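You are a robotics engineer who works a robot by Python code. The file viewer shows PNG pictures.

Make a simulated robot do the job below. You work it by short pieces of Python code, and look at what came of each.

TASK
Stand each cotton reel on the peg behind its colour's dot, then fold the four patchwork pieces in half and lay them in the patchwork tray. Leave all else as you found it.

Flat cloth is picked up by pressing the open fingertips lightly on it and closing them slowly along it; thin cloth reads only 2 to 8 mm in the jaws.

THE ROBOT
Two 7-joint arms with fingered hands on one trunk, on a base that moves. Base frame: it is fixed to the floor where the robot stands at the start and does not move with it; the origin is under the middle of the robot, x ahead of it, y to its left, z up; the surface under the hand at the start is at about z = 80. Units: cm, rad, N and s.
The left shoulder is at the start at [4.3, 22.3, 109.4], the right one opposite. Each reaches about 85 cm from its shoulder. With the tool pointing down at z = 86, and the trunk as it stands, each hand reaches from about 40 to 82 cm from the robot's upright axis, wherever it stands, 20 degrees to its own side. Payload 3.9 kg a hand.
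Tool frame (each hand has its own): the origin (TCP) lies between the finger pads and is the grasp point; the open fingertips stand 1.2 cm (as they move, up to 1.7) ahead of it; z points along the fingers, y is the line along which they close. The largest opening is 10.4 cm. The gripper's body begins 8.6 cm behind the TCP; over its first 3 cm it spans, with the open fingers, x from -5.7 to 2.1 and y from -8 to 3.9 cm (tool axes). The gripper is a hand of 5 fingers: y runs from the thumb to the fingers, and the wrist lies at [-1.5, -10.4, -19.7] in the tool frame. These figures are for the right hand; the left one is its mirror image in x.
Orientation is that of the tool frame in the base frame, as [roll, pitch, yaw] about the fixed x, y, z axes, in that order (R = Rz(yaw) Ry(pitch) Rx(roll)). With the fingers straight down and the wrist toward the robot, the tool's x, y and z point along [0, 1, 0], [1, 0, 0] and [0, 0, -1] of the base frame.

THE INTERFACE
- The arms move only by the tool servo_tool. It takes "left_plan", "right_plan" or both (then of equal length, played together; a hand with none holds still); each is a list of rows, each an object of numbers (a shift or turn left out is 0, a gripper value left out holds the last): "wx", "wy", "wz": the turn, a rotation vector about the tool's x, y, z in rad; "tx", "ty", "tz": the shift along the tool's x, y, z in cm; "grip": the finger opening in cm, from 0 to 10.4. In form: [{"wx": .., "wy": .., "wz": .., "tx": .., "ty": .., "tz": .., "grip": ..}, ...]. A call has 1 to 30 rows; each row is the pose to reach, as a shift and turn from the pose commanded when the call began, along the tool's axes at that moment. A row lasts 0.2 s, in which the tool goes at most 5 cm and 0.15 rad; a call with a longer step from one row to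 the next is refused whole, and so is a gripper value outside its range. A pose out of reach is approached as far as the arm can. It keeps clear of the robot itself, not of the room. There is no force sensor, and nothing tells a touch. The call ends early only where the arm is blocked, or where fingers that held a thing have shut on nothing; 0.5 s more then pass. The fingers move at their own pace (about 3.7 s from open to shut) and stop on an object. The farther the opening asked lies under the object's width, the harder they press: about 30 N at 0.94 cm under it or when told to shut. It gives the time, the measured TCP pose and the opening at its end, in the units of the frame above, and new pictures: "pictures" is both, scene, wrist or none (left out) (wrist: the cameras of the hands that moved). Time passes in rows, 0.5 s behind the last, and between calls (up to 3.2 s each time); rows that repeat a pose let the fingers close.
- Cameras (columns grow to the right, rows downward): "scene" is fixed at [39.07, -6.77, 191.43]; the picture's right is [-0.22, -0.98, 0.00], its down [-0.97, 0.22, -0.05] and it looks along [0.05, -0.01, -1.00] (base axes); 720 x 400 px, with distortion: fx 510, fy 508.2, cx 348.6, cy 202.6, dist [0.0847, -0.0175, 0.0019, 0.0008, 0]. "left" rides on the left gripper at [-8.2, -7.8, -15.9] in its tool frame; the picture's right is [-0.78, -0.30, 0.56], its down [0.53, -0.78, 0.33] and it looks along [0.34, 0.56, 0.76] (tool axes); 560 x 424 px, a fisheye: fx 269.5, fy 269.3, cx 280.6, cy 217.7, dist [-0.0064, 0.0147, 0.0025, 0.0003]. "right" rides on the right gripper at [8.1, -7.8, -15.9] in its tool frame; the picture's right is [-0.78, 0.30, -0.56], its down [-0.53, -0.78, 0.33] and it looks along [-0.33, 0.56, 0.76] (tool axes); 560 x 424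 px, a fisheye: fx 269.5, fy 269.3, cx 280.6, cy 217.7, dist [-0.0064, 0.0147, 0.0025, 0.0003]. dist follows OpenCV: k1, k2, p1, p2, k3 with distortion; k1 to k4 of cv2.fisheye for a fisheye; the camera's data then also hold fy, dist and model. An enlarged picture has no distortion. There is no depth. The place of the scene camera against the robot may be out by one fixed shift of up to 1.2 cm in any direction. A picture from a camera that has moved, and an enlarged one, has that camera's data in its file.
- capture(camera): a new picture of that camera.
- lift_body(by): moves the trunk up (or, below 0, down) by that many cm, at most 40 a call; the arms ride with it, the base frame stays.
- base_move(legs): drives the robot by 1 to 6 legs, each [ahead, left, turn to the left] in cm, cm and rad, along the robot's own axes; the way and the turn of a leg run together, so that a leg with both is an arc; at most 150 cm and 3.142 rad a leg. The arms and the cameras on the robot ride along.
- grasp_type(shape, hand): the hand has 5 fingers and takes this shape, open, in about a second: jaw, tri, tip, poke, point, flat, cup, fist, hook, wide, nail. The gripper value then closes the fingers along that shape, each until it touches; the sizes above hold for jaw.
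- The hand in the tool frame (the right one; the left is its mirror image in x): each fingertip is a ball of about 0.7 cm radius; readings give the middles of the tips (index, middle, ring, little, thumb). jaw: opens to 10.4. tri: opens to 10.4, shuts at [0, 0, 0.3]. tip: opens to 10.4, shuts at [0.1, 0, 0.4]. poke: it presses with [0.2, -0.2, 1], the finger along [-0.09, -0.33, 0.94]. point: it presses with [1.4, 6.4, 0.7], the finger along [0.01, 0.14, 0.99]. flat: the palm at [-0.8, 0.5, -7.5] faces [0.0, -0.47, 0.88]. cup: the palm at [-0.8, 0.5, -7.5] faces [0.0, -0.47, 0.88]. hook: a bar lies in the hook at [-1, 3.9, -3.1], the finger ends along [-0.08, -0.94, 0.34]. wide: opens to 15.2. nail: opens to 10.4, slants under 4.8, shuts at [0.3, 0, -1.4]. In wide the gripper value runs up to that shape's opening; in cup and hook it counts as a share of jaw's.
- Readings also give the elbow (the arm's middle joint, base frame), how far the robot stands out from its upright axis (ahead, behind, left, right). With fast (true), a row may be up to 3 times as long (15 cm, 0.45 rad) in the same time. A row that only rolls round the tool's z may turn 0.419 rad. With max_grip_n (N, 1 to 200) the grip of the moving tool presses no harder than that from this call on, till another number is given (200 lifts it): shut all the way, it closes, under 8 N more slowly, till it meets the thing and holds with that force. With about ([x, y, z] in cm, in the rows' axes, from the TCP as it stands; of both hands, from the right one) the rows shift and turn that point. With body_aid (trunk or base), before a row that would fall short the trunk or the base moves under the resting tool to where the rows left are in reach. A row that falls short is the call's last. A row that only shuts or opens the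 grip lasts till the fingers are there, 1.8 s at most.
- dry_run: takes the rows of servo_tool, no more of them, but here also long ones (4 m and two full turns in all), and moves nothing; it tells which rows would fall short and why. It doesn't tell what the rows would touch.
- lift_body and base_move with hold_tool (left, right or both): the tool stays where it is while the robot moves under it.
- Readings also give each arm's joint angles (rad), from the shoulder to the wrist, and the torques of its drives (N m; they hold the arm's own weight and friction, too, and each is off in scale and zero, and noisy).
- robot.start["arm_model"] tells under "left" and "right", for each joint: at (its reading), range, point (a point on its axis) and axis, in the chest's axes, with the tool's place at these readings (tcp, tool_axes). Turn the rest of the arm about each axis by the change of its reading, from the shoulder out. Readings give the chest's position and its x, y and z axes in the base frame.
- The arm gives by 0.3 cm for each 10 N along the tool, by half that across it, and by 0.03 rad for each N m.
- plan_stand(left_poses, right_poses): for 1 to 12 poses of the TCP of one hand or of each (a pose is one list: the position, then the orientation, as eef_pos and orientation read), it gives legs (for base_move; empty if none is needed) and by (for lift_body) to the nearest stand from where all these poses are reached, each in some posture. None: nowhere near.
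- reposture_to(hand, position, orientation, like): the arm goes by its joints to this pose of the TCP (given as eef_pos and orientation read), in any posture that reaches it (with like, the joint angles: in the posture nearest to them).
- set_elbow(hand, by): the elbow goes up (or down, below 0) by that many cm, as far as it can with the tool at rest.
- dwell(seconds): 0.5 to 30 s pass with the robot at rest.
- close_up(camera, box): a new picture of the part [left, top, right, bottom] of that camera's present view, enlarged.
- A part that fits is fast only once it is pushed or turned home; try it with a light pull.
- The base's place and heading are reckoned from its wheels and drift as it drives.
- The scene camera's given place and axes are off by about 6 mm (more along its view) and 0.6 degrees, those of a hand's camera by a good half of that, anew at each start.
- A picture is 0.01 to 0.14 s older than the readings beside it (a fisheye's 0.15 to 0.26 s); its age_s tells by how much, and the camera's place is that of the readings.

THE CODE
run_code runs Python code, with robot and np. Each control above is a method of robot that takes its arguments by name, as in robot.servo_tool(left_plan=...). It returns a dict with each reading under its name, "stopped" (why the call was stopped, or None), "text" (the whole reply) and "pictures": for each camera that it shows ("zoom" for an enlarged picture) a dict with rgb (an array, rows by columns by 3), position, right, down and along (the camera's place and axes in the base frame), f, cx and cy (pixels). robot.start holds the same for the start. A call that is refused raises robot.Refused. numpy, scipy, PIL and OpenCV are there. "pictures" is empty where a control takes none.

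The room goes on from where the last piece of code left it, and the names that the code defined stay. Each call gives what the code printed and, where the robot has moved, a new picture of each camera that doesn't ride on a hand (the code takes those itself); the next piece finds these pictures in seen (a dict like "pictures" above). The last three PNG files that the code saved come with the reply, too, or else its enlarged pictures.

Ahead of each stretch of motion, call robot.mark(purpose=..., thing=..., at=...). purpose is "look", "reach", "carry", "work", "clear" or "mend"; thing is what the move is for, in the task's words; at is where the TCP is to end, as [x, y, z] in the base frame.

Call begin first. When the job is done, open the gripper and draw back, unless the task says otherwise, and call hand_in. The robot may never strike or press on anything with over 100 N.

Request:
begin()

```text
The code runs in /workdir/runs/start0.
clock: 0.0
left_eef_pos: [48.76, -0.53, 101.53]
left_orientation: [-3.14, 0.0, 1.571]
left_finger_gap: 10.37
left_shape: jaw
left_fingertips: [[-0.56, 5.82, 0.28], [1.06, 5.8, 0.37], [2.78, 5.95, 0.03], [4.28, 5.75, -1.91], [0.0, -5.97, 0.25]]
left_joint angles: [1.864, 0.319, -1.389, 1.824, 1.148, -1.7, 1.438]
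left_joint torques: [14.69, 0.96, 7.14, -1.37, -0.8, 0.14, 0.06]
left_elbow: [35.4, 30.7, 115.4]
right_eef_pos: [40.22, -36.29, 100.17]
right_orientation: [-3.14, 0.0, 1.571]
right_finger_gap: 10.37
right_shape: jaw
right_fingertips: [[0.6, 5.83, 0.37], [-1.12, 5.9, 0.36], [-2.82, 5.88, 0.0], [-4.3, 5.68, -1.85], [-0.03, -5.87, 0.14]]
right_joint angles: [0.33, 1.756, 0.077, 2.225, 1.485, -1.185, 0.717]
right_joint torques: [5.99, 10.76, 5.95, -2.2, -0.39, 0.64, -0.06]
right_elbow: [4.9, -54.5, 115.8]
trunk travel left (down, up): [-21.4, 17.8]
robot x, y, heading: [-0.41, -0.15, -0.003]
stands out: [56.0, 41.0, 37.0, 62.0]
chest position: [0.4, -0.19, 109.76]
chest axes: [[0.9934, 0.0002, -0.1145], [0.0, 1.0, 0.0017], [0.1145, -0.0017, 0.9934]]
at 0 s; pictures: scene
```

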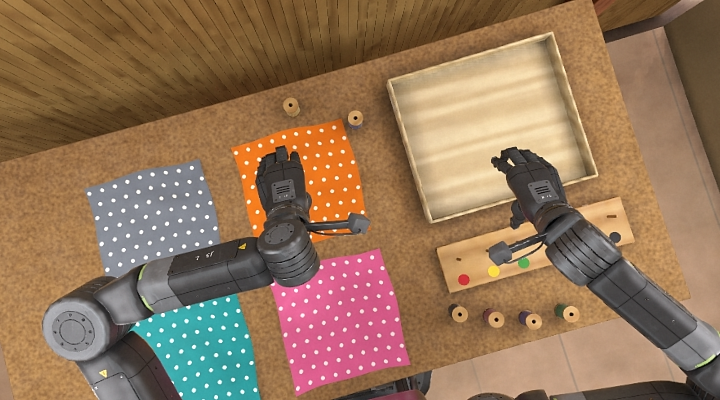

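```python
import json
print(robot.start.keys())
print({k:v for k,v in robot.start['pictures']['scene'].items() if k!='rgb'})
print(robot.start['arm_model'])
r=robot.close_up(camera='scene',box=[420,180,660,350])
print(r['text'])
print({k:v for k,v in r['pictures']['zoom'].items() if k!='rgb'}, r['pictures']['zoom']['rgb'].shape)
r=robot.close_up(camera='scene',box=[220,70,400,190])
```

```text
dict_keys(['stopped', 'text', 'clock', 'left_eef_pos', 'left_orientation', 'left_finger_gap', 'left_shape', 'left_fingertips', 'left_joint angles', 'left_joint torques', 'left_elbow', 'right_eef_pos', 'right_orientation', 'right_finger_gap', 'right_shape', 'right_fingertips', 'right_joint angles', 'right_joint torques', 'right_elbow', 'trunk travel left (down, up)', 'robot x, y, heading', 'stands out', 'chest position', 'chest axes', 'pictures', 'arm_model'])
{'position': array([ 39.07,  -6.77, 191.43]), 'right': array([-0.2192, -0.9757,  0.    ]), 'down': array([-0.9743,  0.2189, -0.0533]), 'along': array([ 0.052 , -0.0117, -0.9986]), 'f': 510.0, 'cx': 348.6, 'cy': 202.6, 'fy': 508.2, 'dist': array([ 0.0847, -0.0175,  0.0019,  0.0008,  0.    ]), 'model': 'radial', 'age_s': 0.072}
{'left': {'at': [1.86419, 0.31957, -1.38911, 1.82457, 1.14773, -1.69978, 1.43745], 'range': [[-1.15192, 2.96706], [-0.40143, 2.56563], [-2.56563, 2.56563], [0.03491, 2.51327], [-2.86234, 2.86234], [-2.00713, 2.00713], [-3.00197, 3.00197]], 'point': [[3.89, 15.54, 0.03], [3.89, 22.49, 0.01], [12.82, 25.58, 2.72], [34.14, 30.93, 9.55], [36.09, 21.56, 12.02], [36.24, 1.36, 15.86], [40.03, 1.35, 11.87]], 'axis': [[-0.0002, -1.0, 0.0017], [-0.2901, 0.0017, 0.957], [-0.9086, -0.3144, -0.2749], [0.3396, -0.1732, -0.9245], [-0.0071, 0.9824, -0.1867], [-0.7181, -0.1349, -0.6827], [-0.6892, 0.0018, 0.7246]], 'slides':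 [False, False, False, False, False, False, False], 'tcp': [48.87, -0.19, -2.54], 'tool_axes': [[-0.0003, 1.0, -0.0027], [0.9934, 0.0006, 0.1143], [0.1143, -0.0027, -0.9934]]}, 'right': {'at': [0.33022, 1.75598, 0.07697, 2.22529, 1.4858, -1.18595, 0.71803], 'range': [[-1.15192, 2.96706], [-0.40143, 2.56563], [-2.56563, 2.56563], [0.03491, 2.51327], [-2.86234, 2.86234], [-2.00713, 2.00713], [-3.00197, 3.00197]], 'point': [[3.89, -15.17, 0.08], [3.88, -22.12, 0.09], [3.29, -31.77, 1.82], [3.75, -54.28, 6.64], [12.18, -49.92, 9.4], [27.91, -37.38, 13.66], [31.7, -37.39, 9.67]], 'axis': [[-0.0002, -1.0, 0.0017], [-0.9457, -0.0004, -0.3251], [-0.0601, -0.9826, 0.1758], [-0.3913, 0.1852, 0.9014], [0.7651, 0.6098, 0.2068], [0.4763, -0.7521, 0.4555], [0.6889, -0.0027, -0.7249]], 'slides': [False, False, False, False, False, False, False], 'tcp': [40.54, -35.94, -4.75], 'tool_axes': [[0.0008, 1.0, -0.003], [0.9935, -0.0004, 0.1139], [0.1139, -0.0031, -0.9935]]}}
2.36 times; it has an f, cx and cy of its own
{'position': array([ 39.07,  -6.77, 191.43]), 'right': array([-0.2192, -0.9757,  0.    ]), 'down': array([-0.9743,  0.2189, -0.0533]), 'along': array([ 0.052 , -0.0117, -0.9986]), 'f': 1202.2, 'cx': -80.1, 'cy': 53.3, 'age_s': 0.072} (399, 720, 3)
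at 0 s; pictures: 002_zoom.png, 003_zoom.png
```

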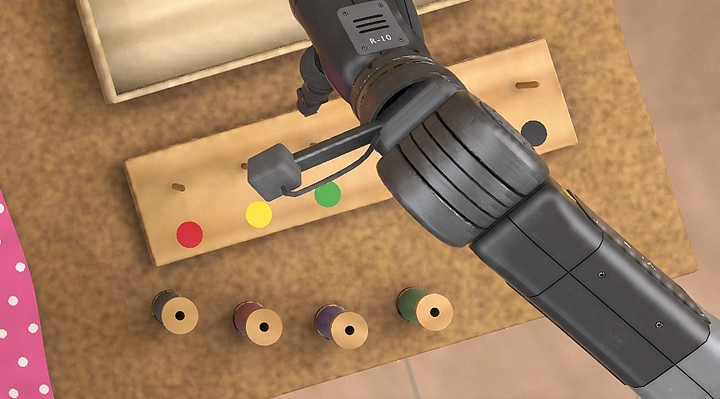

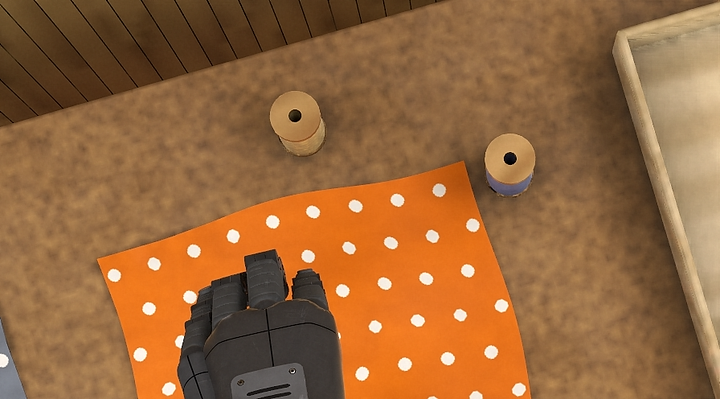

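```python
from PIL import Image
import cv2
def save(p,name,scale=1):
    im=Image.fromarray(p['rgb'])
    if scale!=1: im=im.resize((int(im.width*scale),int(im.height*scale)),Image.LANCZOS)
    im.save(name)
L0=robot.capture(camera='left')['pictures']['left']
R0=robot.capture(camera='right')['pictures']['right']
save(L0,'l.png',2);save(R0,'r.png',2)
Z=robot.close_up(camera='scene',box=[440,280,600,345])['pictures']['zoom']
save(Z,'z.png',1.5)
print({k:v for k,v in R0.items() if k!='rgb'})
```

```text
{'position': array([ 32.4 , -28.13, 116.03]), 'right': array([ 0.2968, -0.7766,  0.5557]), 'down': array([-0.7767, -0.5349, -0.3327]), 'along': array([ 0.5556, -0.3329, -0.7619]), 'f': 269.5, 'cx': 280.6, 'cy': 217.7, 'fy': 269.3, 'dist': array([-0.0064,  0.0147,  0.0025,  0.0003]), 'model': 'fisheye', 'age_s': 0.242}
at 0 s; pictures: l.png, r.png, z.png
```

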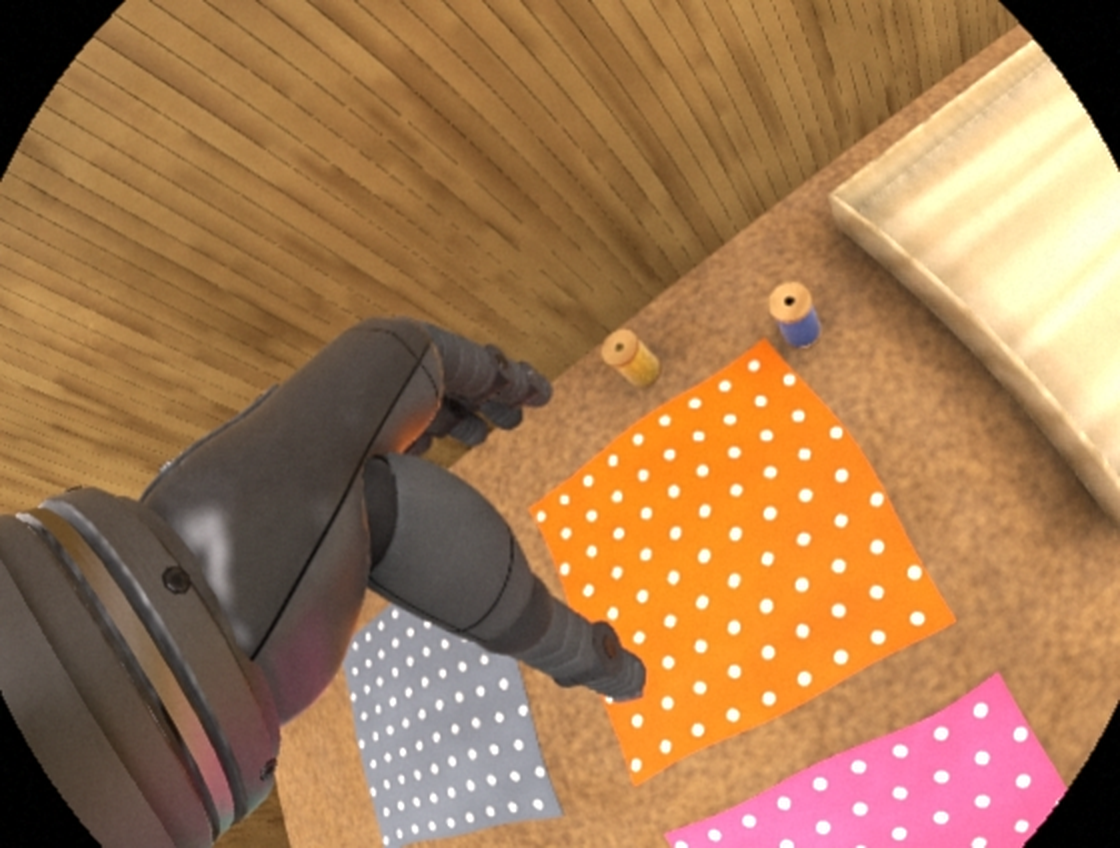

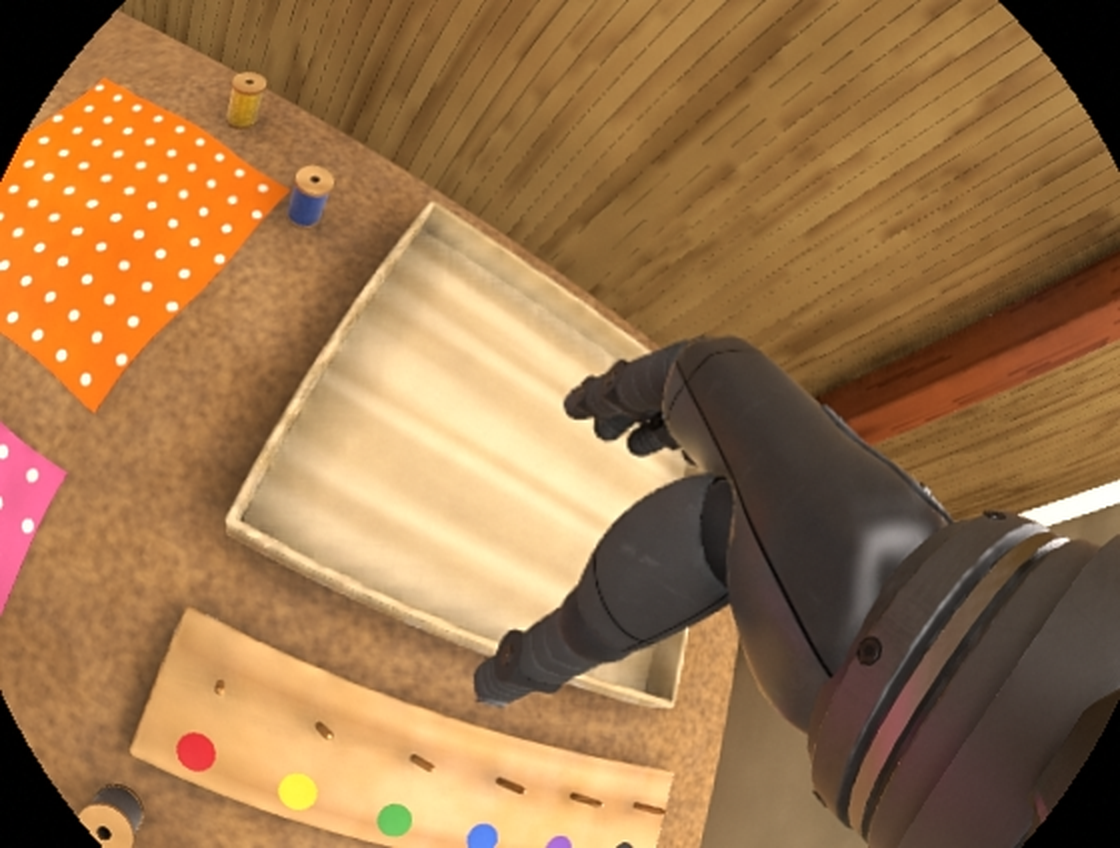

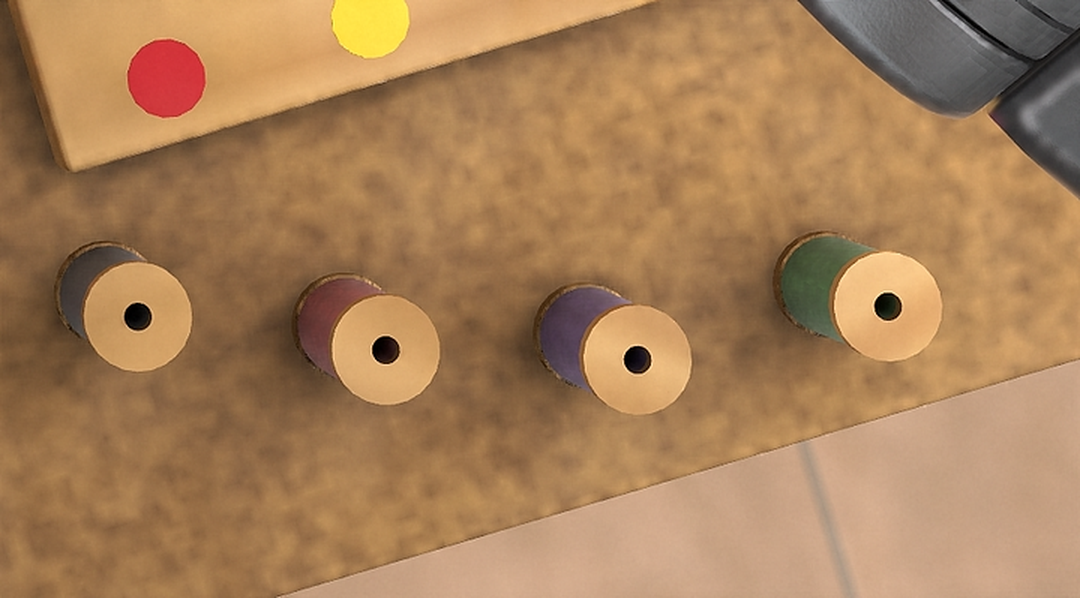

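```python
def zoom(cam,box,name=None,scale=1):
    r=robot.close_up(camera=cam,box=box); p=r['pictures']['zoom']
    if name: save(p,name,scale)
    return p
def ray(p,u,v):
    m=p.get('model'); f=p['f']; fy=p.get('fy',f)
    K=np.array([[f,0,p['cx']],[0,fy,p['cy']],[0,0,1.]])
    pt=np.array([[[u,v]]],float)
    if m=='fisheye':
        x,y=(u-p['cx'])/f,(v-p['cy'])/fy
        td=np.hypot(x,y); k=p['dist']; t=td
        for _ in range(20):
            t=t-(t*(1+k[0]*t**2+k[1]*t**4+k[2]*t**6+k[3]*t**8)-td)/(1+3*k[0]*t**2+5*k[1]*t**4+7*k[2]*t**6+9*k[3]*t**8)
        d=np.array([np.sin(t)*x/max(td,1e-9),np.sin(t)*y/max(td,1e-9),np.cos(t)])
    elif m=='radial':
        x,y=cv2.undistortPoints(pt,K,np.array(p['dist']))[0,0]; d=np.array([x,y,1])
    else:
        d=np.array([(u-p['cx'])/f,(v-p['cy'])/fy,1])
    w=d[0]*np.array(p['right'])+d[1]*np.array(p['down'])+d[2]*np.array(p['along'])
    return np.array(p['position'],float),w/np.linalg.norm(w)
def onz(p,u,v,z):
    o,d=ray(p,u,v); return o+d*(z-o[2])/d[2]
def proj(p,X):
    X=np.array(X,float)-np.array(p['position'])
    c=np.array([X@p['right'],X@p['down'],X@p['along']]); m=p.get('model'); f=p['f']; fy=p.get('fy',f)
    if m=='fisheye':
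        r=np.hypot(c[0],c[1]); t=np.arctan2(r,c[2]); k=p['dist']
        td=t*(1+k[0]*t**2+k[1]*t**4+k[2]*t**6+k[3]*t**8)
        return np.array([p['cx']+f*td*c[0]/r,p['cy']+fy*td*c[1]/r])
    if m=='radial':
        K=np.array([[f,0,p['cx']],[0,fy,p['cy']],[0,0,1.]])
        return cv2.projectPoints(c.reshape(1,1,3),np.zeros(3),np.zeros(3),K,np.array(p['dist']))[0][0,0]
    return np.array([p['cx']+f*c[0]/c[2],p['cy']+fy*c[1]/c[2]])
def tri(rays):
    A=np.zeros((3,3));b=np.zeros(3)
    for o,d in rays:
        M=np.eye(3)-np.outer(d,d);A+=M;b+=M@o
    X=np.linalg.solve(A,b)
    return X,[round(float(np.linalg.norm(np.cross(X-o,d))),2) for o,d in rays]
np.set_printoptions(precision=2,suppress=True)
def meta(p): return {k:v for k,v in p.items() if k!='rgb'}
ZR1=zoom('right',[30,290,200,424],'a.png',1.5)
ZR2=zoom('right',[190,310,350,424],'b.png',1.5)
ZR3=zoom('right',[90,20,200,130],'c.png',1.5)
for z in (ZR1,ZR2,ZR3): print(meta(z),z['rgb'].shape)
```

```text
{'position': array([ 32.4 , -28.13, 116.03]), 'right': array([ 0.3 , -0.78,  0.56]), 'down': array([-0.78, -0.53, -0.33]), 'along': array([ 0.56, -0.33, -0.76]), 'f': 301.0, 'cx': 645.4, 'cy': -85.7, 'age_s': 0.242} (560, 560, 3)
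{'position': array([ 32.4 , -28.13, 116.03]), 'right': array([ 0.3 , -0.78,  0.56]), 'down': array([-0.78, -0.53, -0.33]), 'along': array([ 0.56, -0.33, -0.76]), 'f': 722.8, 'cx': 319.8, 'cy': -213.8, 'age_s': 0.242} (560, 560, 3)
{'position': array([ 32.4 , -28.13, 116.03]), 'right': array([ 0.3 , -0.78,  0.56]), 'down': array([-0.78, -0.53, -0.33]), 'along': array([ 0.56, -0.33, -0.76]), 'f': 707.2, 'cx': 782.0, 'cy': 806.7, 'age_s': 0.242} (560, 560, 3)
at 0 s; pictures: a.png, b.png, c.png
```

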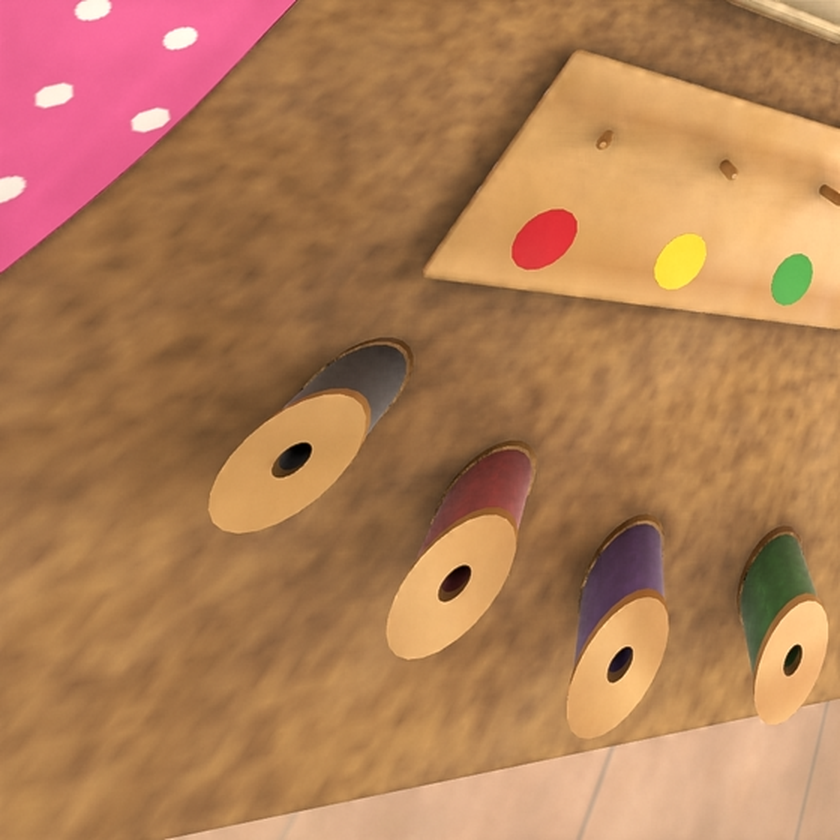

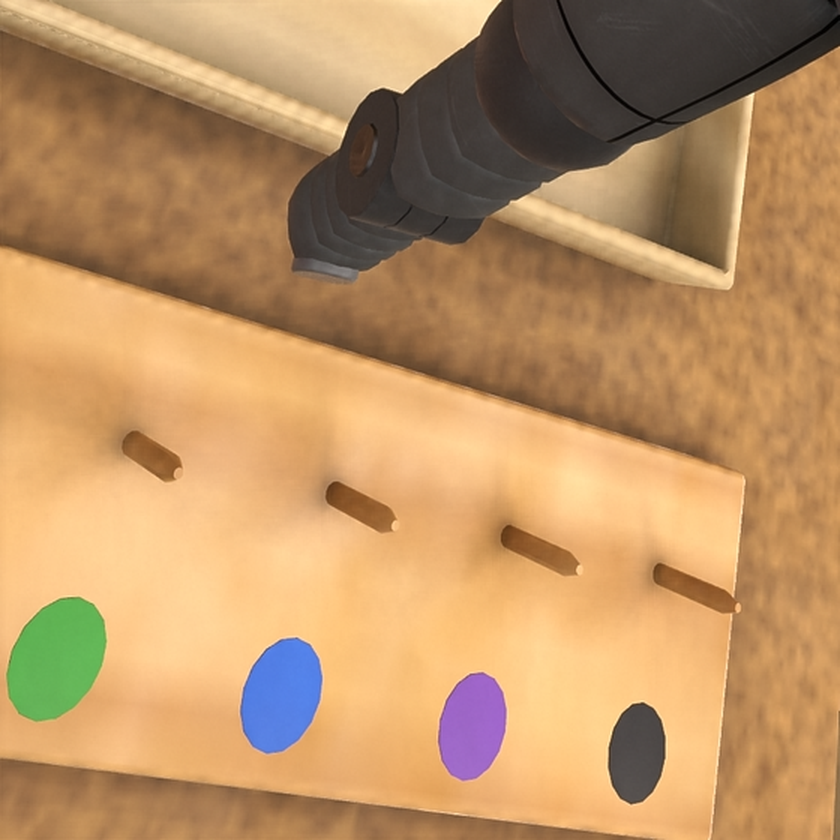

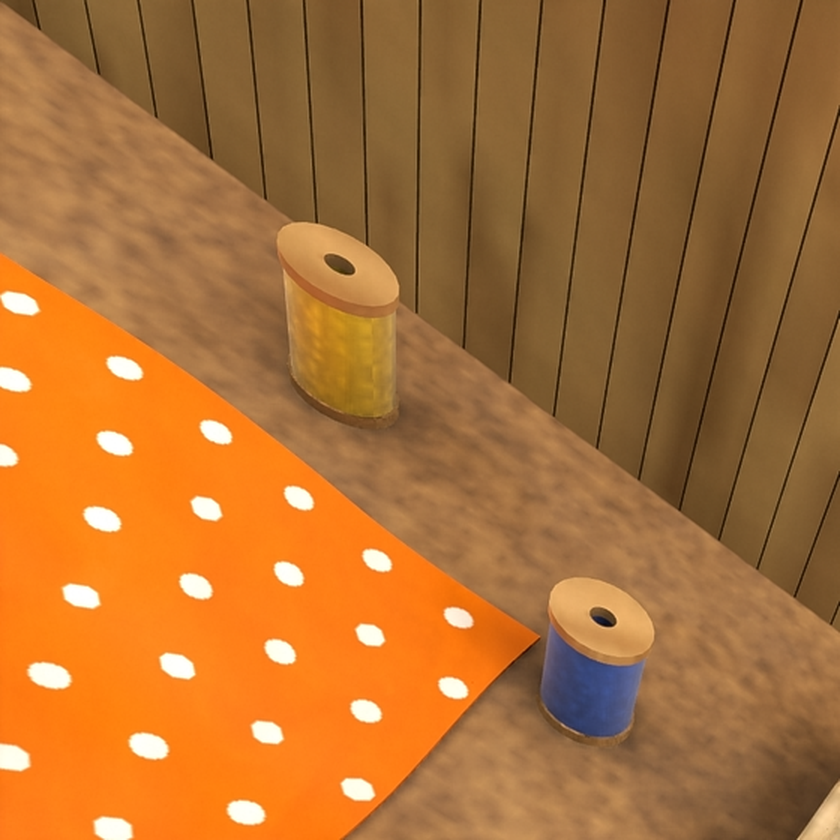

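```python
ZL1=zoom('left',[290,120,430,220],'a.png',1.5)
ZS1=zoom('scene',[430,230,560,335],'b.png',1.5)
ZS2=zoom('scene',[265,85,385,145],'c.png',1.5)
for z in (ZL1,ZS1,ZS2): print(meta(z),z['rgb'].shape)
```

```text
{'position': array([ 41.01,  -8.77, 117.46]), 'right': array([-0.29, -0.78, -0.56]), 'down': array([-0.78,  0.53, -0.33]), 'along': array([ 0.56,  0.34, -0.76]), 'f': 906.5, 'cx': -32.0, 'cy': 469.1, 'age_s': 0.241} (560, 560, 3)
{'position': array([ 39.07,  -6.77, 191.43]), 'right': array([-0.22, -0.98,  0.  ]), 'down': array([-0.97,  0.22, -0.05]), 'along': array([ 0.05, -0.01, -1.  ]), 'f': 1941.4, 'cx': -190.0, 'cy': -102.6, 'age_s': 0.072} (399, 720, 3)
{'position': array([ 39.07,  -6.77, 191.43]), 'right': array([-0.22, -0.98,  0.  ]), 'down': array([-0.97,  0.22, -0.05]), 'along': array([ 0.05, -0.01, -1.  ]), 'f': 3066.7, 'cx': 501.4, 'cy': 726.3, 'age_s': 0.072} (399, 720, 3)
at 0 s; pictures: a.png, b.png, c.png
```

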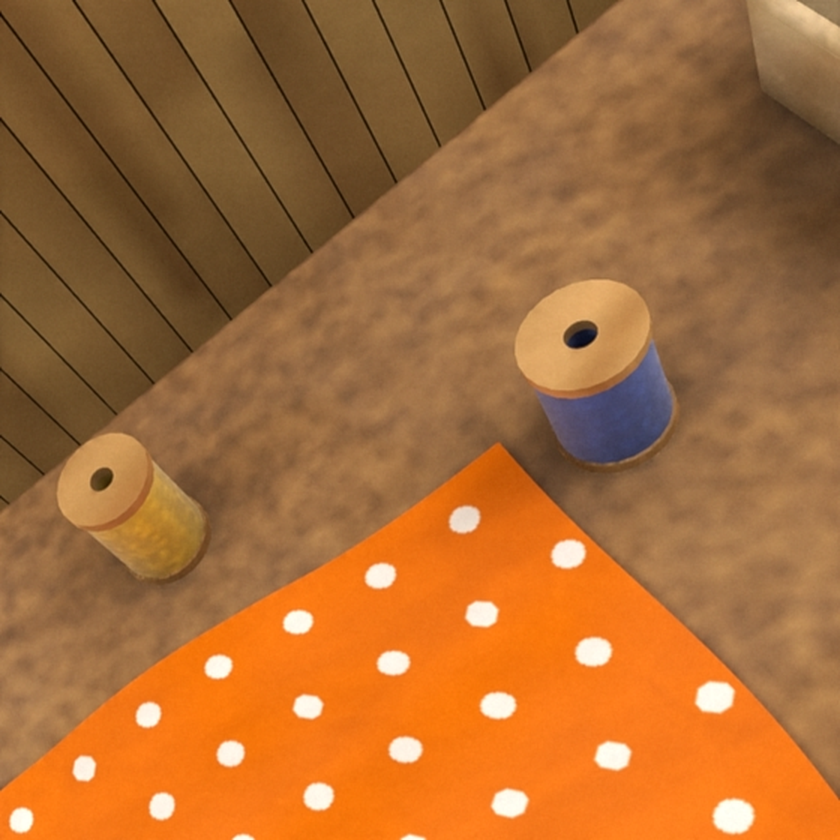

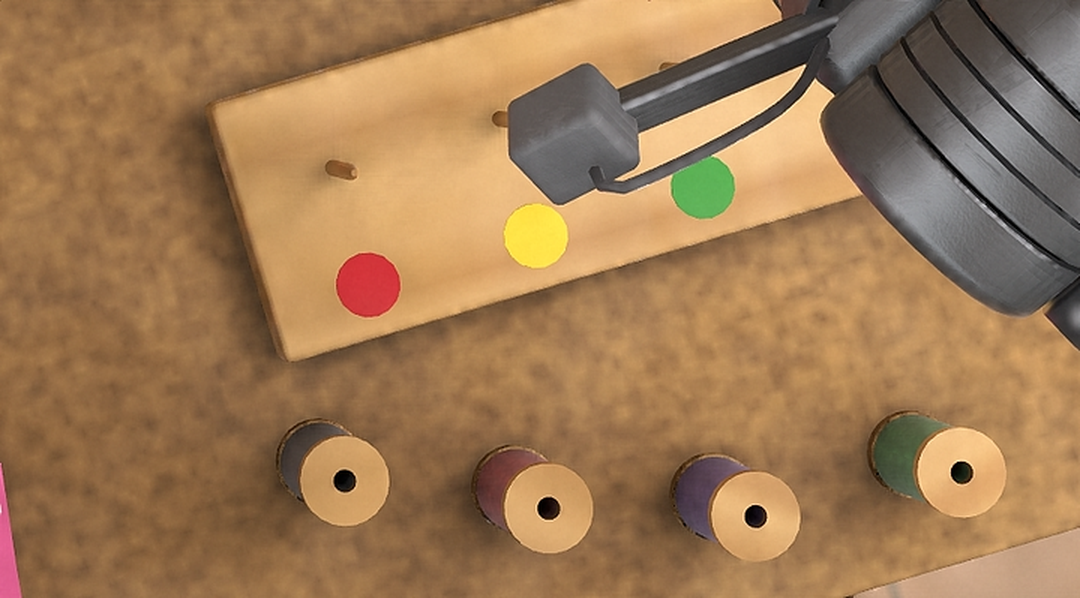

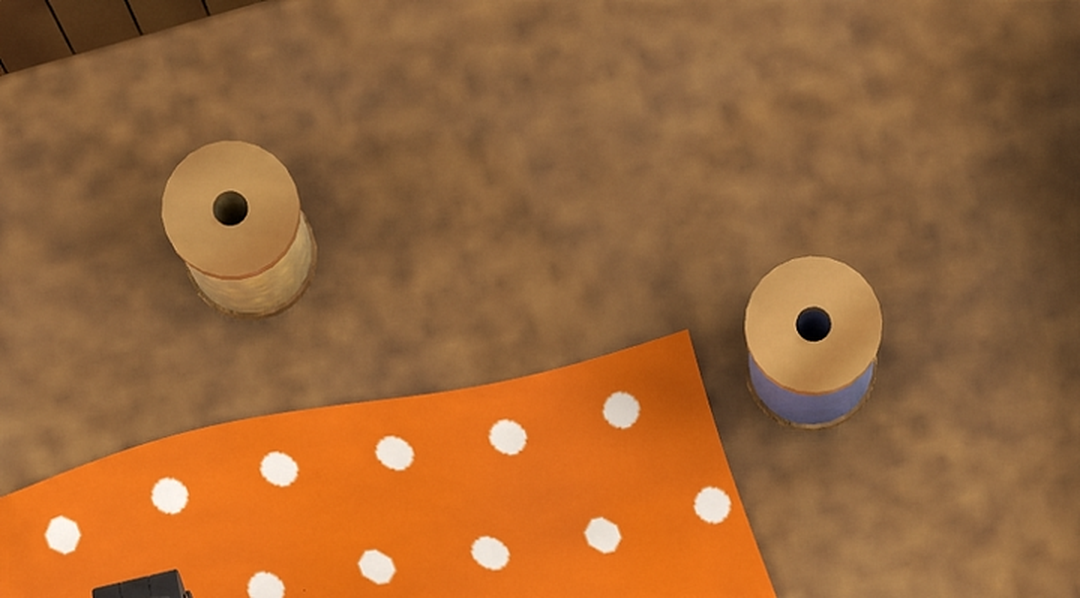

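```python
def S(p,u,v,s=1.5): return ray(p,(u+.5)/s-.5,(v+.5)/s-.5)
obs={
'yellow_top':[S(ZL1,101,479),S(ZR3,339,264),S(ZS2,230,208)],
'blue_top':[S(ZL1,580,334),S(ZR3,602,617),S(ZS2,813,324)],
'ocorner':[S(ZL1,499,443),S(ZR3,540,637),S(ZS2,688,330)],
'odot1':[S(ZL1,464,519),S(ZR3,458,617),S(ZS2,621,410)],
'odot2':[S(ZL1,380,575),S(ZR3,377,560),S(ZS2,507,437)],
'black_top':[S(ZR1,292,459),S(ZS1,344,481)],
'red_top':[S(ZR1,455,582),S(ZS1,548,508)],
'purple_top':[S(ZR1,620,664),S(ZS1,755,516)],
'green_top':[S(ZR1,793,660),S(ZS1,961,472)],
'reddot':[S(ZR1,544,239),S(ZS1,368,285)],
'yeldot':[S(ZR1,680,261),S(ZS1,536,236)],
'grndot':[S(ZR1,792,279),S(ZS1,703,187)],
'redpeg':[S(ZR1,602,145),S(ZS1,352,174)],
}
for k,v in obs.items():
    print(k,*tri(v))
    if len(v)==3: print('   LR',*tri(v[:2]))
```

```text
yellow_top [68.09 -1.35 84.61] [0.82, 0.37, 0.92]
   LR [68.5  -1.66 84.48] [0.43, 0.43]
blue_top [ 62.14 -14.09  85.16] [0.8, 0.49, 0.85]
   LR [ 62.66 -14.44  84.8 ] [0.48, 0.48]
ocorner [ 63.69 -11.4   80.6 ] [0.79, 0.44, 0.9]
   LR [ 64.16 -11.75  80.28] [0.44, 0.44]
odot1 [62.2  -9.39 80.52] [0.82, 0.4, 0.94]
   LR [62.63 -9.75 80.29] [0.43, 0.43]
odot2 [62.25 -6.55 80.33] [0.84, 0.37, 0.98]
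   LR [62.64 -6.92 80.18] [0.42, 0.42]
black_top [ 16.34 -25.87  80.16] [0.19, 0.19]
red_top [ 13.34 -33.56  79.53] [0.12, 0.12]
purple_top [ 11.69 -41.14  80.61] [0.4, 0.4]
green_top [ 12.2  -48.62  82.11] [0.57, 0.57]
reddot [ 22.87 -29.28  75.78] [0.36, 0.36]
yeldot [ 21.73 -38.63  66.8 ] [0.04, 0.04]
grndot [ 24.12 -43.04  77.77] [0.62, 0.62]
redpeg [ 27.99 -28.81  80.84] [0.54, 0.54]
at 0 s; pictures: none, as the robot has not moved
```

```python
S0=robot.capture(camera='scene')['pictures']['scene']
save(S0,'s.png',2)
def rz(r,z): o,d=r; return o+d*(z-o[2])/d[2]
for k,v in obs.items():
    z=84.6 if 'top' in k else (80.2 if k[0]=='o' else 81.3)
    print(k,[rz(r,z) for r in v])
for n,(u,v) in dict(grey1=(87,188),grey2=(198,160),or1=(232,150),or2=(341,118),pk2=(380,248),pk3=(409,364),pk4=(296,395),teal3=(258,398),tedge1=(690,298),tedge2=(430,371),tfar=(592,2),tfar2=(0,162)).items(): print(n,onz(S0,u,v,80.1))
for n,(u,v) in dict(t1=(388,80),t2=(553,32),t3=(598,176),t4=(429,223)).items(): print(n,onz(S0,u,v,84))
```

```text
yellow_top [array([68.93, -1.78, 84.6 ]), array([67.76, -1.83, 84.6 ]), array([67.57, -0.59, 84.6 ])]
blue_top [array([ 63.34, -14.69,  84.6 ]), array([ 62.22, -14.32,  84.6 ]), array([ 61.88, -13.35,  84.6 ])]
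ocorner [array([ 64.7 , -11.93,  80.2 ]), array([ 63.7 , -11.67,  80.2 ]), array([ 63.34, -10.61,  80.2 ])]
odot1 [array([63.15, -9.91, 80.2 ]), array([62.18, -9.66, 80.2 ]), array([61.77, -8.59, 80.2 ])]
odot2 [array([63.09, -7.06, 80.2 ]), array([62.13, -6.89, 80.2 ]), array([61.73, -5.73, 80.2 ])]
black_top [array([ 18.46, -26.04,  84.6 ]), array([ 17.11, -25.24,  84.6 ])]
red_top [array([ 15.94, -32.91,  84.6 ]), array([ 14.54, -32.24,  84.6 ])]
purple_top [array([ 14.04, -40.04,  84.6 ]), array([ 12.62, -39.5 ,  84.6 ])]
green_top [array([ 13.93, -47.59,  84.6 ]), array([ 12.51, -47.18,  84.6 ])]
reddot [array([ 24.47, -28.98,  81.3 ]), array([ 23.33, -28.37,  81.3 ])]
yeldot [array([ 24.89, -35.51,  81.3 ]), array([ 23.72, -34.96,  81.3 ])]
grndot [array([ 25.31, -42.03,  81.3 ]), array([ 24.13, -41.52,  81.3 ])]
redpeg [array([ 28.58, -28.78,  81.3 ]), array([ 27.5 , -28.74,  81.3 ])]
grey1 [60.31 46.06 80.1 ]
grey2 [61.2  21.93 80.1 ]
or1 [61.76 14.29 80.1 ]
or2 [ 63.51 -10.54  80.1 ]
pk2 [ 33.7  -12.56  80.1 ]
pk3 [  8.41 -13.04  80.1 ]
pk4 [ 7.44 11.75 80.1 ]
teal3 [ 8.66 19.67 80.1 ]
tedge1 [  9.78 -73.27  80.1 ]
tedge2 [  6.07 -17.05  80.1 ]
tfar [ 76.08 -69.23  80.1 ]
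tfar2 [69.67 62.33 80.1 ]
t1 [ 68.41 -21.95  84.  ]
t2 [ 70.49 -57.89  84.  ]
t3 [ 38.78 -59.73  84.  ]
t4 [ 36.77 -23.55  84.  ]
at 0 s; pictures: s.png
```

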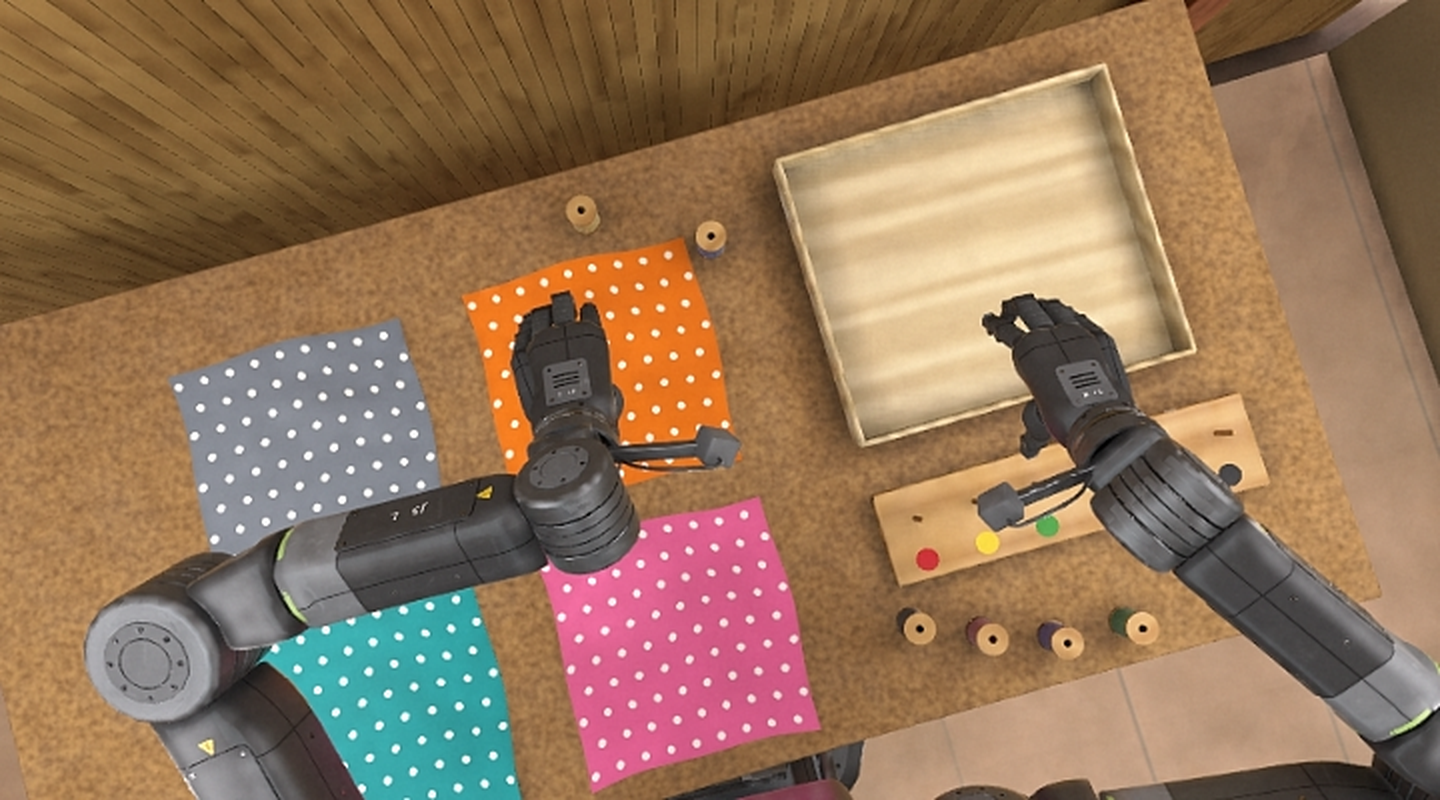

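```python
from scipy.spatial.transform import Rotation as Rot
def pose(p,psi=0): return [float(p[0]),float(p[1]),float(p[2]),-np.pi,0.0,float(np.pi/2+np.radians(psi))]
reels=dict(yellow=(68.2,-1.8),blue=(62.7,-14.5),black=(18.5,-26),red=(16,-33),purple=(14,-40),green=(14,-47.6))
pegs={c:(29+0.42*i,-28.8-6.52*i) for i,c in enumerate(['red','yellow','green','blue','purple','black'])}
for psi in (0,-20,20):
    ps=[pose((*v,83),psi) for v in reels.values()]+[pose((*v,90),psi) for v in pegs.values()]
    r=robot.plan_stand(right_poses=ps); print(psi,r['text'])
ps=[pose((*reels[c],83)) for c in ('yellow','blue')]+[pose((*pegs[c],z)) for c in ('yellow','blue') for z in (84,92)]
print(robot.plan_stand(right_poses=ps))
ps=[pose((*reels[c],83)) for c in ('black','red','purple','green')]+[pose((*pegs[c],z)) for c in ('black','red','purple','green') for z in (84,92)]
print(robot.plan_stand(right_poses=ps))
```

```text
0 legs: [[7.5, 15.0, 0.0]]
by: 10.0
-20 legs: [[7.5, 15.0, 0.0]]
by: 10.0
20 legs: [[7.5, 7.5, 0.0]]
by: 10.0
{'stopped': None, 'text': 'legs: []\nby: -20.0', 'legs': [], 'by': -20.0, 'pictures': {}}
{'stopped': None, 'text': 'legs: [[-15.0, -7.5, 0.0]]\nby: 10.0', 'legs': [[-15.0, -7.5, 0.0]], 'by': 10.0, 'pictures': {}}
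at 0 s; pictures: scene
```

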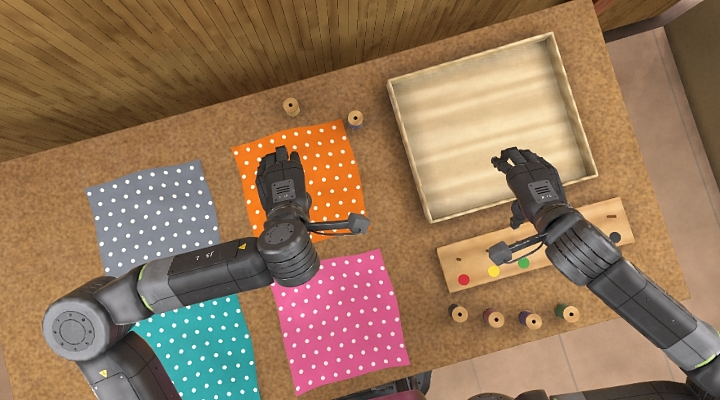

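```python
from scipy.optimize import least_squares
AM=robot.start['arm_model']
ST=dict(robot.start)
def Rof(o): return Rot.from_euler('xyz',o).as_matrix()
def tcp(h): return np.array(ST[h+'_eef_pos'],float),Rof(ST[h+'_orientation'])
R0m=np.array([[0,1,0],[1,0,0],[0,0,-1.]]).T
def RZ(d): return Rot.from_euler('z',d,degrees=True).as_matrix()
def RY(d): return Rot.from_euler('y',d,degrees=True).as_matrix()
def RX(d): return Rot.from_euler('x',d,degrees=True).as_matrix()
def Rt(psi=0,pitch=0,roll=0): return RZ(psi)@RY(pitch)@RX(roll)@R0m
def fk(h,q,chest=None,full=False):
    m=AM[h]; R=np.eye(3);t=np.zeros(3); pts=[]
    for i in range(7):
        a=np.array(m['axis'][i]);a=a/np.linalg.norm(a);p=np.array(m['point'][i])
        pts.append(R@p+t)
        Ri=Rot.from_rotvec(a*(q[i]-m['at'][i])).as_matrix()
        t=R@(p-Ri@p)+t;R=R@Ri
    P=R@np.array(m['tcp'])+t; A=R@np.array(m['tool_axes']).T
    cp,cR=chest if chest else (np.array(ST['chest position']),np.array(ST['chest axes']).T)
    if full: return cR@P+cp,cR@A,[cR@x+cp for x in pts]
    return cR@P+cp,cR@A
for h in ('left','right'):
    P,A,pts=fk(h,ST[h+'_joint angles'],full=True);print(P,A,np.array(pts))
def ik(h,P,R,q0=None,chest=None,w=0.02,margin=0.05):
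    rg=np.array(AM[h]['range']); q0=np.array(ST[h+'_joint angles'] if q0 is None else q0)
    lo,hi=rg[:,0]+margin,rg[:,1]-margin
    def f(q):
        p,A=fk(h,q,chest); return np.r_[(p-P),20*Rot.from_matrix(A@R.T).as_rotvec(),w*(q-q0)]
    s=least_squares(f,np.clip(q0,lo+1e-3,hi-1e-3),bounds=(lo,hi),max_nfev=60)
    return s.x,np.linalg.norm(s.fun[:6])
def rows_for(h,poses,grips=None,base=None):
    p0,Rb=tcp(h) if base is None else base; out=[]
    for i,(p,R) in enumerate(poses):
        t=Rb.T@(np.array(p)-p0); w=Rot.from_matrix(Rb.T@R).as_rotvec()
        r=dict(tx=float(t[0]),ty=float(t[1]),tz=float(t[2]),wx=float(w[0]),wy=float(w[1]),wz=float(w[2]))
        if grips is not None and grips[i] is not None: r['grip']=float(grips[i])
        out.append(r)
    return out
def dry(h,poses):
    return robot.dry_run(**{h+'_plan':rows_for(h,poses)})['text']
for c in reels:
    for psi in (0,-30,30):
        print(c,psi,dry('right',[((*reels[c],92),Rt(psi)),((*reels[c],83),Rt(psi))]).replace('\n',' | ')[:330])
```

```text
[ 48.65  -0.38 101.63] [[-0.  1. -0.]
 [ 1.  0. -0.]
 [-0. -0. -1.]] [[  4.27  15.35 109.37]
 [  4.27  22.3  109.36]
 [ 13.45  25.38 111.04]
 [ 35.41  30.71 115.39]
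 [ 37.63  21.34 117.6 ]
 [ 38.22   1.13 121.37]
 [ 41.53   1.13 116.97]]
[ 40.15 -36.13 100.35] [[-0.  1.  0.]
 [ 1.  0. -0.]
 [-0.  0. -1.]] [[  4.27 -15.36 109.37]
 [  4.26 -22.31 109.37]
 [  3.88 -31.96 111.14]
 [  4.89 -54.48 115.84]
 [ 13.58 -50.13 117.62]
 [ 29.7  -37.59 120.07]
 [ 33.01 -37.6  115.67]]
yellow 0 right hand would fall short: row 1, 2 (row 1: joint 1, 2 at its end (1 is at the shoulder); short by 14.1 cm and 0.0 rad; the last pose is in reach with the trunk moved by -5.0 cm; with body_aid the robot looks for a place from which the rows are in reach) | right fingertips at the last pose, as now bent (base frame): [[74.0, -1
yellow -30 right hand would fall short: row 1, 2 (row 1: joint 1, 2 at its end (1 is at the shoulder); short by 17.0 cm and 0.192 rad; the last pose is in reach with the trunk moved by -10.0 cm; with body_aid the robot looks for a place from which the rows are in reach) | right fingertips at the last pose, as now bent (base frame): [[73.5,
yellow 30 right hand would fall short: row 1, 2 (row 1: joint 1, 2 at its end (1 is at the shoulder); short by 11.9 cm and 0.14 rad; another posture of the arm reaches the last pose; with body_aid the robot looks for a place from which the rows are in reach) | right fingertips at the last pose, as now bent (base frame): [[72.9, 1.7, 82.8]
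blue 0 right hand would fall short: row 1, 2 (row 1: joint 1, 2 at its end (1 is at the shoulder); short by 0.8 cm and 0.0 rad; another posture of the arm reaches the last pose; with body_aid the robot looks for a place from which the rows are in reach) | right fingertips at the last pose, as now bent (base frame): [[68.5, -13.8, 82.9]
blue -30 right hand would fall short: row 1, 2 (row 1: joint 1, 2 at its end (1 is at the shoulder); short by 4.7 cm and 0.07 rad; another posture of the arm reaches the last pose; with body_aid the robot looks for a place from which the rows are in reach) | right fingertips at the last pose, as now bent (base frame): [[68.0, -16.8, 82.9
blue 30 right hand would fall short: row 2 (row 2: joint 1, 2 at its end (1 is at the shoulder); short by 4.3 cm and 0.0 rad; another posture of the arm reaches the last pose; with body_aid the robot looks for a place from which the rows are in reach) | right fingertips at the last pose, as now bent (base frame): [[67.4, -11.0, 82.9], [
black 0 right hand would fall short: row 1, 2 (row 1: joint 4 at its end (1 is at the shoulder); short by 17.1 cm and 0.0 rad; the last pose is in reach with the trunk moved by 15.0 cm; with body_aid the robot looks for a place from which the rows are in reach) | right fingertips at the last pose, as now bent (base frame): [[24.2, -25.3
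black -30 right hand would fall short: row 1, 2 (row 1: joint 4 at its end (1 is at the shoulder); short by 18.1 cm and 0.367 rad; the last pose is in reach with the trunk moved by 15.0 cm; with body_aid the robot looks for a place from which the rows are in reach) | right fingertips at the last pose, as now bent (base frame): [[23.8, -28
black 30 right hand would fall short: row 1, 2 (row 1: joint 4 at its end (1 is at the shoulder); short by 15.7 cm and 0.314 rad; the last pose is in reach with the trunk moved by 15.0 cm; with body_aid the robot looks for a place from which the rows are in reach) | right fingertips at the last pose, as now bent (base frame): [[23.2, -22
red 0 right hand would fall short: row 1, 2 (row 1: joint 4 at its end (1 is at the shoulder); short by 16.7 cm and 0.0 rad; the last pose is in reach with the trunk moved by 15.0 cm; with body_aid the robot looks for a place from which the rows are in reach) | right fingertips at the last pose, as now bent (base frame): [[21.7, -32.3
red -30 right hand would fall short: row 1, 2 (row 1: joint 4 at its end (1 is at the shoulder); short by 17.9 cm and 0.367 rad; the last pose is in reach with the trunk moved by 15.0 cm; with body_aid the robot looks for a place from which the rows are in reach) | right fingertips at the last pose, as now bent (base frame): [[21.3, -35
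red 30 right hand would fall short: row 1, 2 (row 1: joint 4 at its end (1 is at the shoulder); short by 14.1 cm and 0.279 rad; the last pose is in reach with the trunk moved by 10.0 cm; with body_aid the robot looks for a place from which the rows are in reach) | right fingertips at the last pose, as now bent (base frame): [[20.7, -29
purple 0 right hand would fall short: row 1, 2 (row 1: joint 4 at its end (1 is at the shoulder); short by 16.1 cm and 0.0 rad; the last pose is in reach with the trunk moved by 10.0 cm; with body_aid the robot looks for a place from which the rows are in reach) | right fingertips at the last pose, as now bent (base frame): [[19.7, -39.3
purple -30 right hand would fall short: row 1, 2 (row 1: joint 4 at its end (1 is at the shoulder); short by 18.3 cm and 0.349 rad; the last pose is in reach with the trunk moved by 15.0 cm; with body_aid the robot looks for a place from which the rows are in reach) | right fingertips at the last pose, as now bent (base frame): [[19.3, -42
purple 30 every row is in reach | right fingertips at the last pose, as now bent (base frame): [[18.7, -36.5, 82.8], [19.6, -37.9, 82.7], [20.5, -39.3, 83.1], [21.0, -40.7, 85.0], [8.8, -42.8, 82.9]]
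green 0 every row is in reach | right fingertips at the last pose, as now bent (base frame): [[19.7, -46.9, 82.8], [19.8, -48.6, 82.7], [19.8, -50.3, 83.1], [19.6, -51.8, 85.0], [8.0, -47.5, 82.9]]
green -30 right hand would fall short: row 1, 2 (row 1: joint 4 at its end (1 is at the shoulder); short by 15.8 cm and 0.279 rad; the last pose is in reach with the trunk moved by 5.0 cm; with body_aid the robot looks for a place from which the rows are in reach) | right fingertips at the last pose, as now bent (base frame): [[19.3, -49.
green 30 every row is in reach | right fingertips at the last pose, as now bent (base frame): [[18.7, -44.1, 82.8], [19.6, -45.5, 82.7], [20.4, -46.9, 83.1], [21.0, -48.3, 85.0], [8.8, -50.4, 82.9]]
at 0 s; pictures: scene
```

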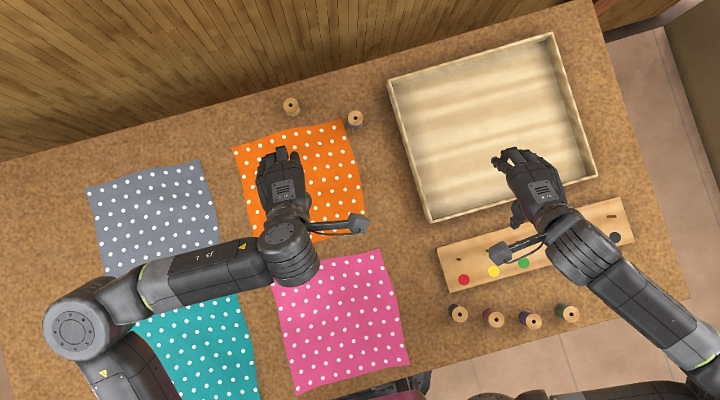

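```python
def projN(p,X):
    X=np.array(X,float)-np.array(p['position'])
    c=np.stack([X@p['right'],X@p['down'],X@p['along']],-1); m=p.get('model'); f=p['f']; fy=p.get('fy',f)
    if m=='fisheye':
        r=np.hypot(c[...,0],c[...,1])+1e-9; t=np.arctan2(r,c[...,2]); k=p['dist']
        td=t*(1+k[0]*t**2+k[1]*t**4+k[2]*t**6+k[3]*t**8)
        return p['cx']+f*td*c[...,0]/r,p['cy']+fy*td*c[...,1]/r
    x=c[...,0]/c[...,2];y=c[...,1]/c[...,2]
    if m=='radial':
        k1,k2,p1,p2,k3=p['dist'];r2=x*x+y*y;g=1+k1*r2+k2*r2**2+k3*r2**3
        x,y=x*g+2*p1*x*y+p2*(r2+2*x*x),y*g+p1*(r2+2*y*y)+2*p2*x*y
    return p['cx']+f*x,p['cy']+fy*y
def samp(p,X):
    u,v=projN(p,X); return cv2.remap(p['rgb'],u.astype(np.float32),v.astype(np.float32),cv2.INTER_CUBIC)
def ortho(p,x0,x1,y0,y1,z,res=10):
    xs=np.arange(x1,x0,-1/res);ys=np.arange(y1,y0,-1/res)
    X,Y=np.meshgrid(xs,ys,indexing='ij');return samp(p,np.stack([X,Y,np.full_like(X,z)],-1))
ZW=zoom('scene',[230,0,520,110]);ZWL=zoom('left',[230,0,480,150]);ZWR=zoom('right',[130,0,400,160])
ys=np.arange(10,-45,-0.05);zs=np.arange(92,84,-0.1)
Zg,Yg=np.meshgrid(zs,ys,indexing='ij')
def wall(p,d): return samp(p,np.stack([d-0.0487*Yg,Yg,Zg],-1))
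from scipy.ndimage import gaussian_filter1d
def prof(im):
    g=im.astype(float).mean((0,2)); return gaussian_filter1d(g,3)-gaussian_filter1d(g,25)
best=[]
for d in np.arange(71,95,1.0):
    a,b,c=[prof(wall(p,d))[250:900] for p in (ZWL,ZWR,ZW)]
    best.append((d,np.corrcoef(a,b)[0,1],np.corrcoef(c,b)[0,1]))
print(np.array(best))
Image.fromarray(np.vstack([wall(p,d) for d in (73,77,81) for p in (ZWL,ZWR,ZW)])).save('a.png')
save(ZW,'b.png',1.5)
```

```text
numpy/lib/_function_base_impl.py:3065: RuntimeWarning: invalid value encountered in divide
  c /= stddev[:, None]
numpy/lib/_function_base_impl.py:3066: RuntimeWarning: invalid value encountered in divide
  c /= stddev[None, :]
[[71.    0.14  0.05]
 [72.    0.07  0.09]
 [73.   -0.05  0.03]
 [74.    0.01  0.26]
 [75.    0.01 -0.16]
 [76.   -0.05 -0.29]
 [77.   -0.1   0.39]
 [78.   -0.08 -0.07]
 [79.   -0.18 -0.2 ]
 [80.   -0.19 -0.23]
 [81.   -0.22  0.34]
 [82.   -0.02 -0.3 ]
 [83.    0.42 -0.31]
 [84.    0.78 -0.11]
 [85.    0.08  0.06]
 [86.   -0.14  0.47]
 [87.   -0.25  0.28]
 [88.   -0.35 -0.15]
 [89.   -0.04 -0.05]
 [90.    0.49  0.14]
 [91.   -0.14 -0.04]
 [92.   -0.18   nan]
 [93.   -0.09   nan]
 [94.   -0.09   nan]]
at 0 s; pictures: a.png, b.png
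```

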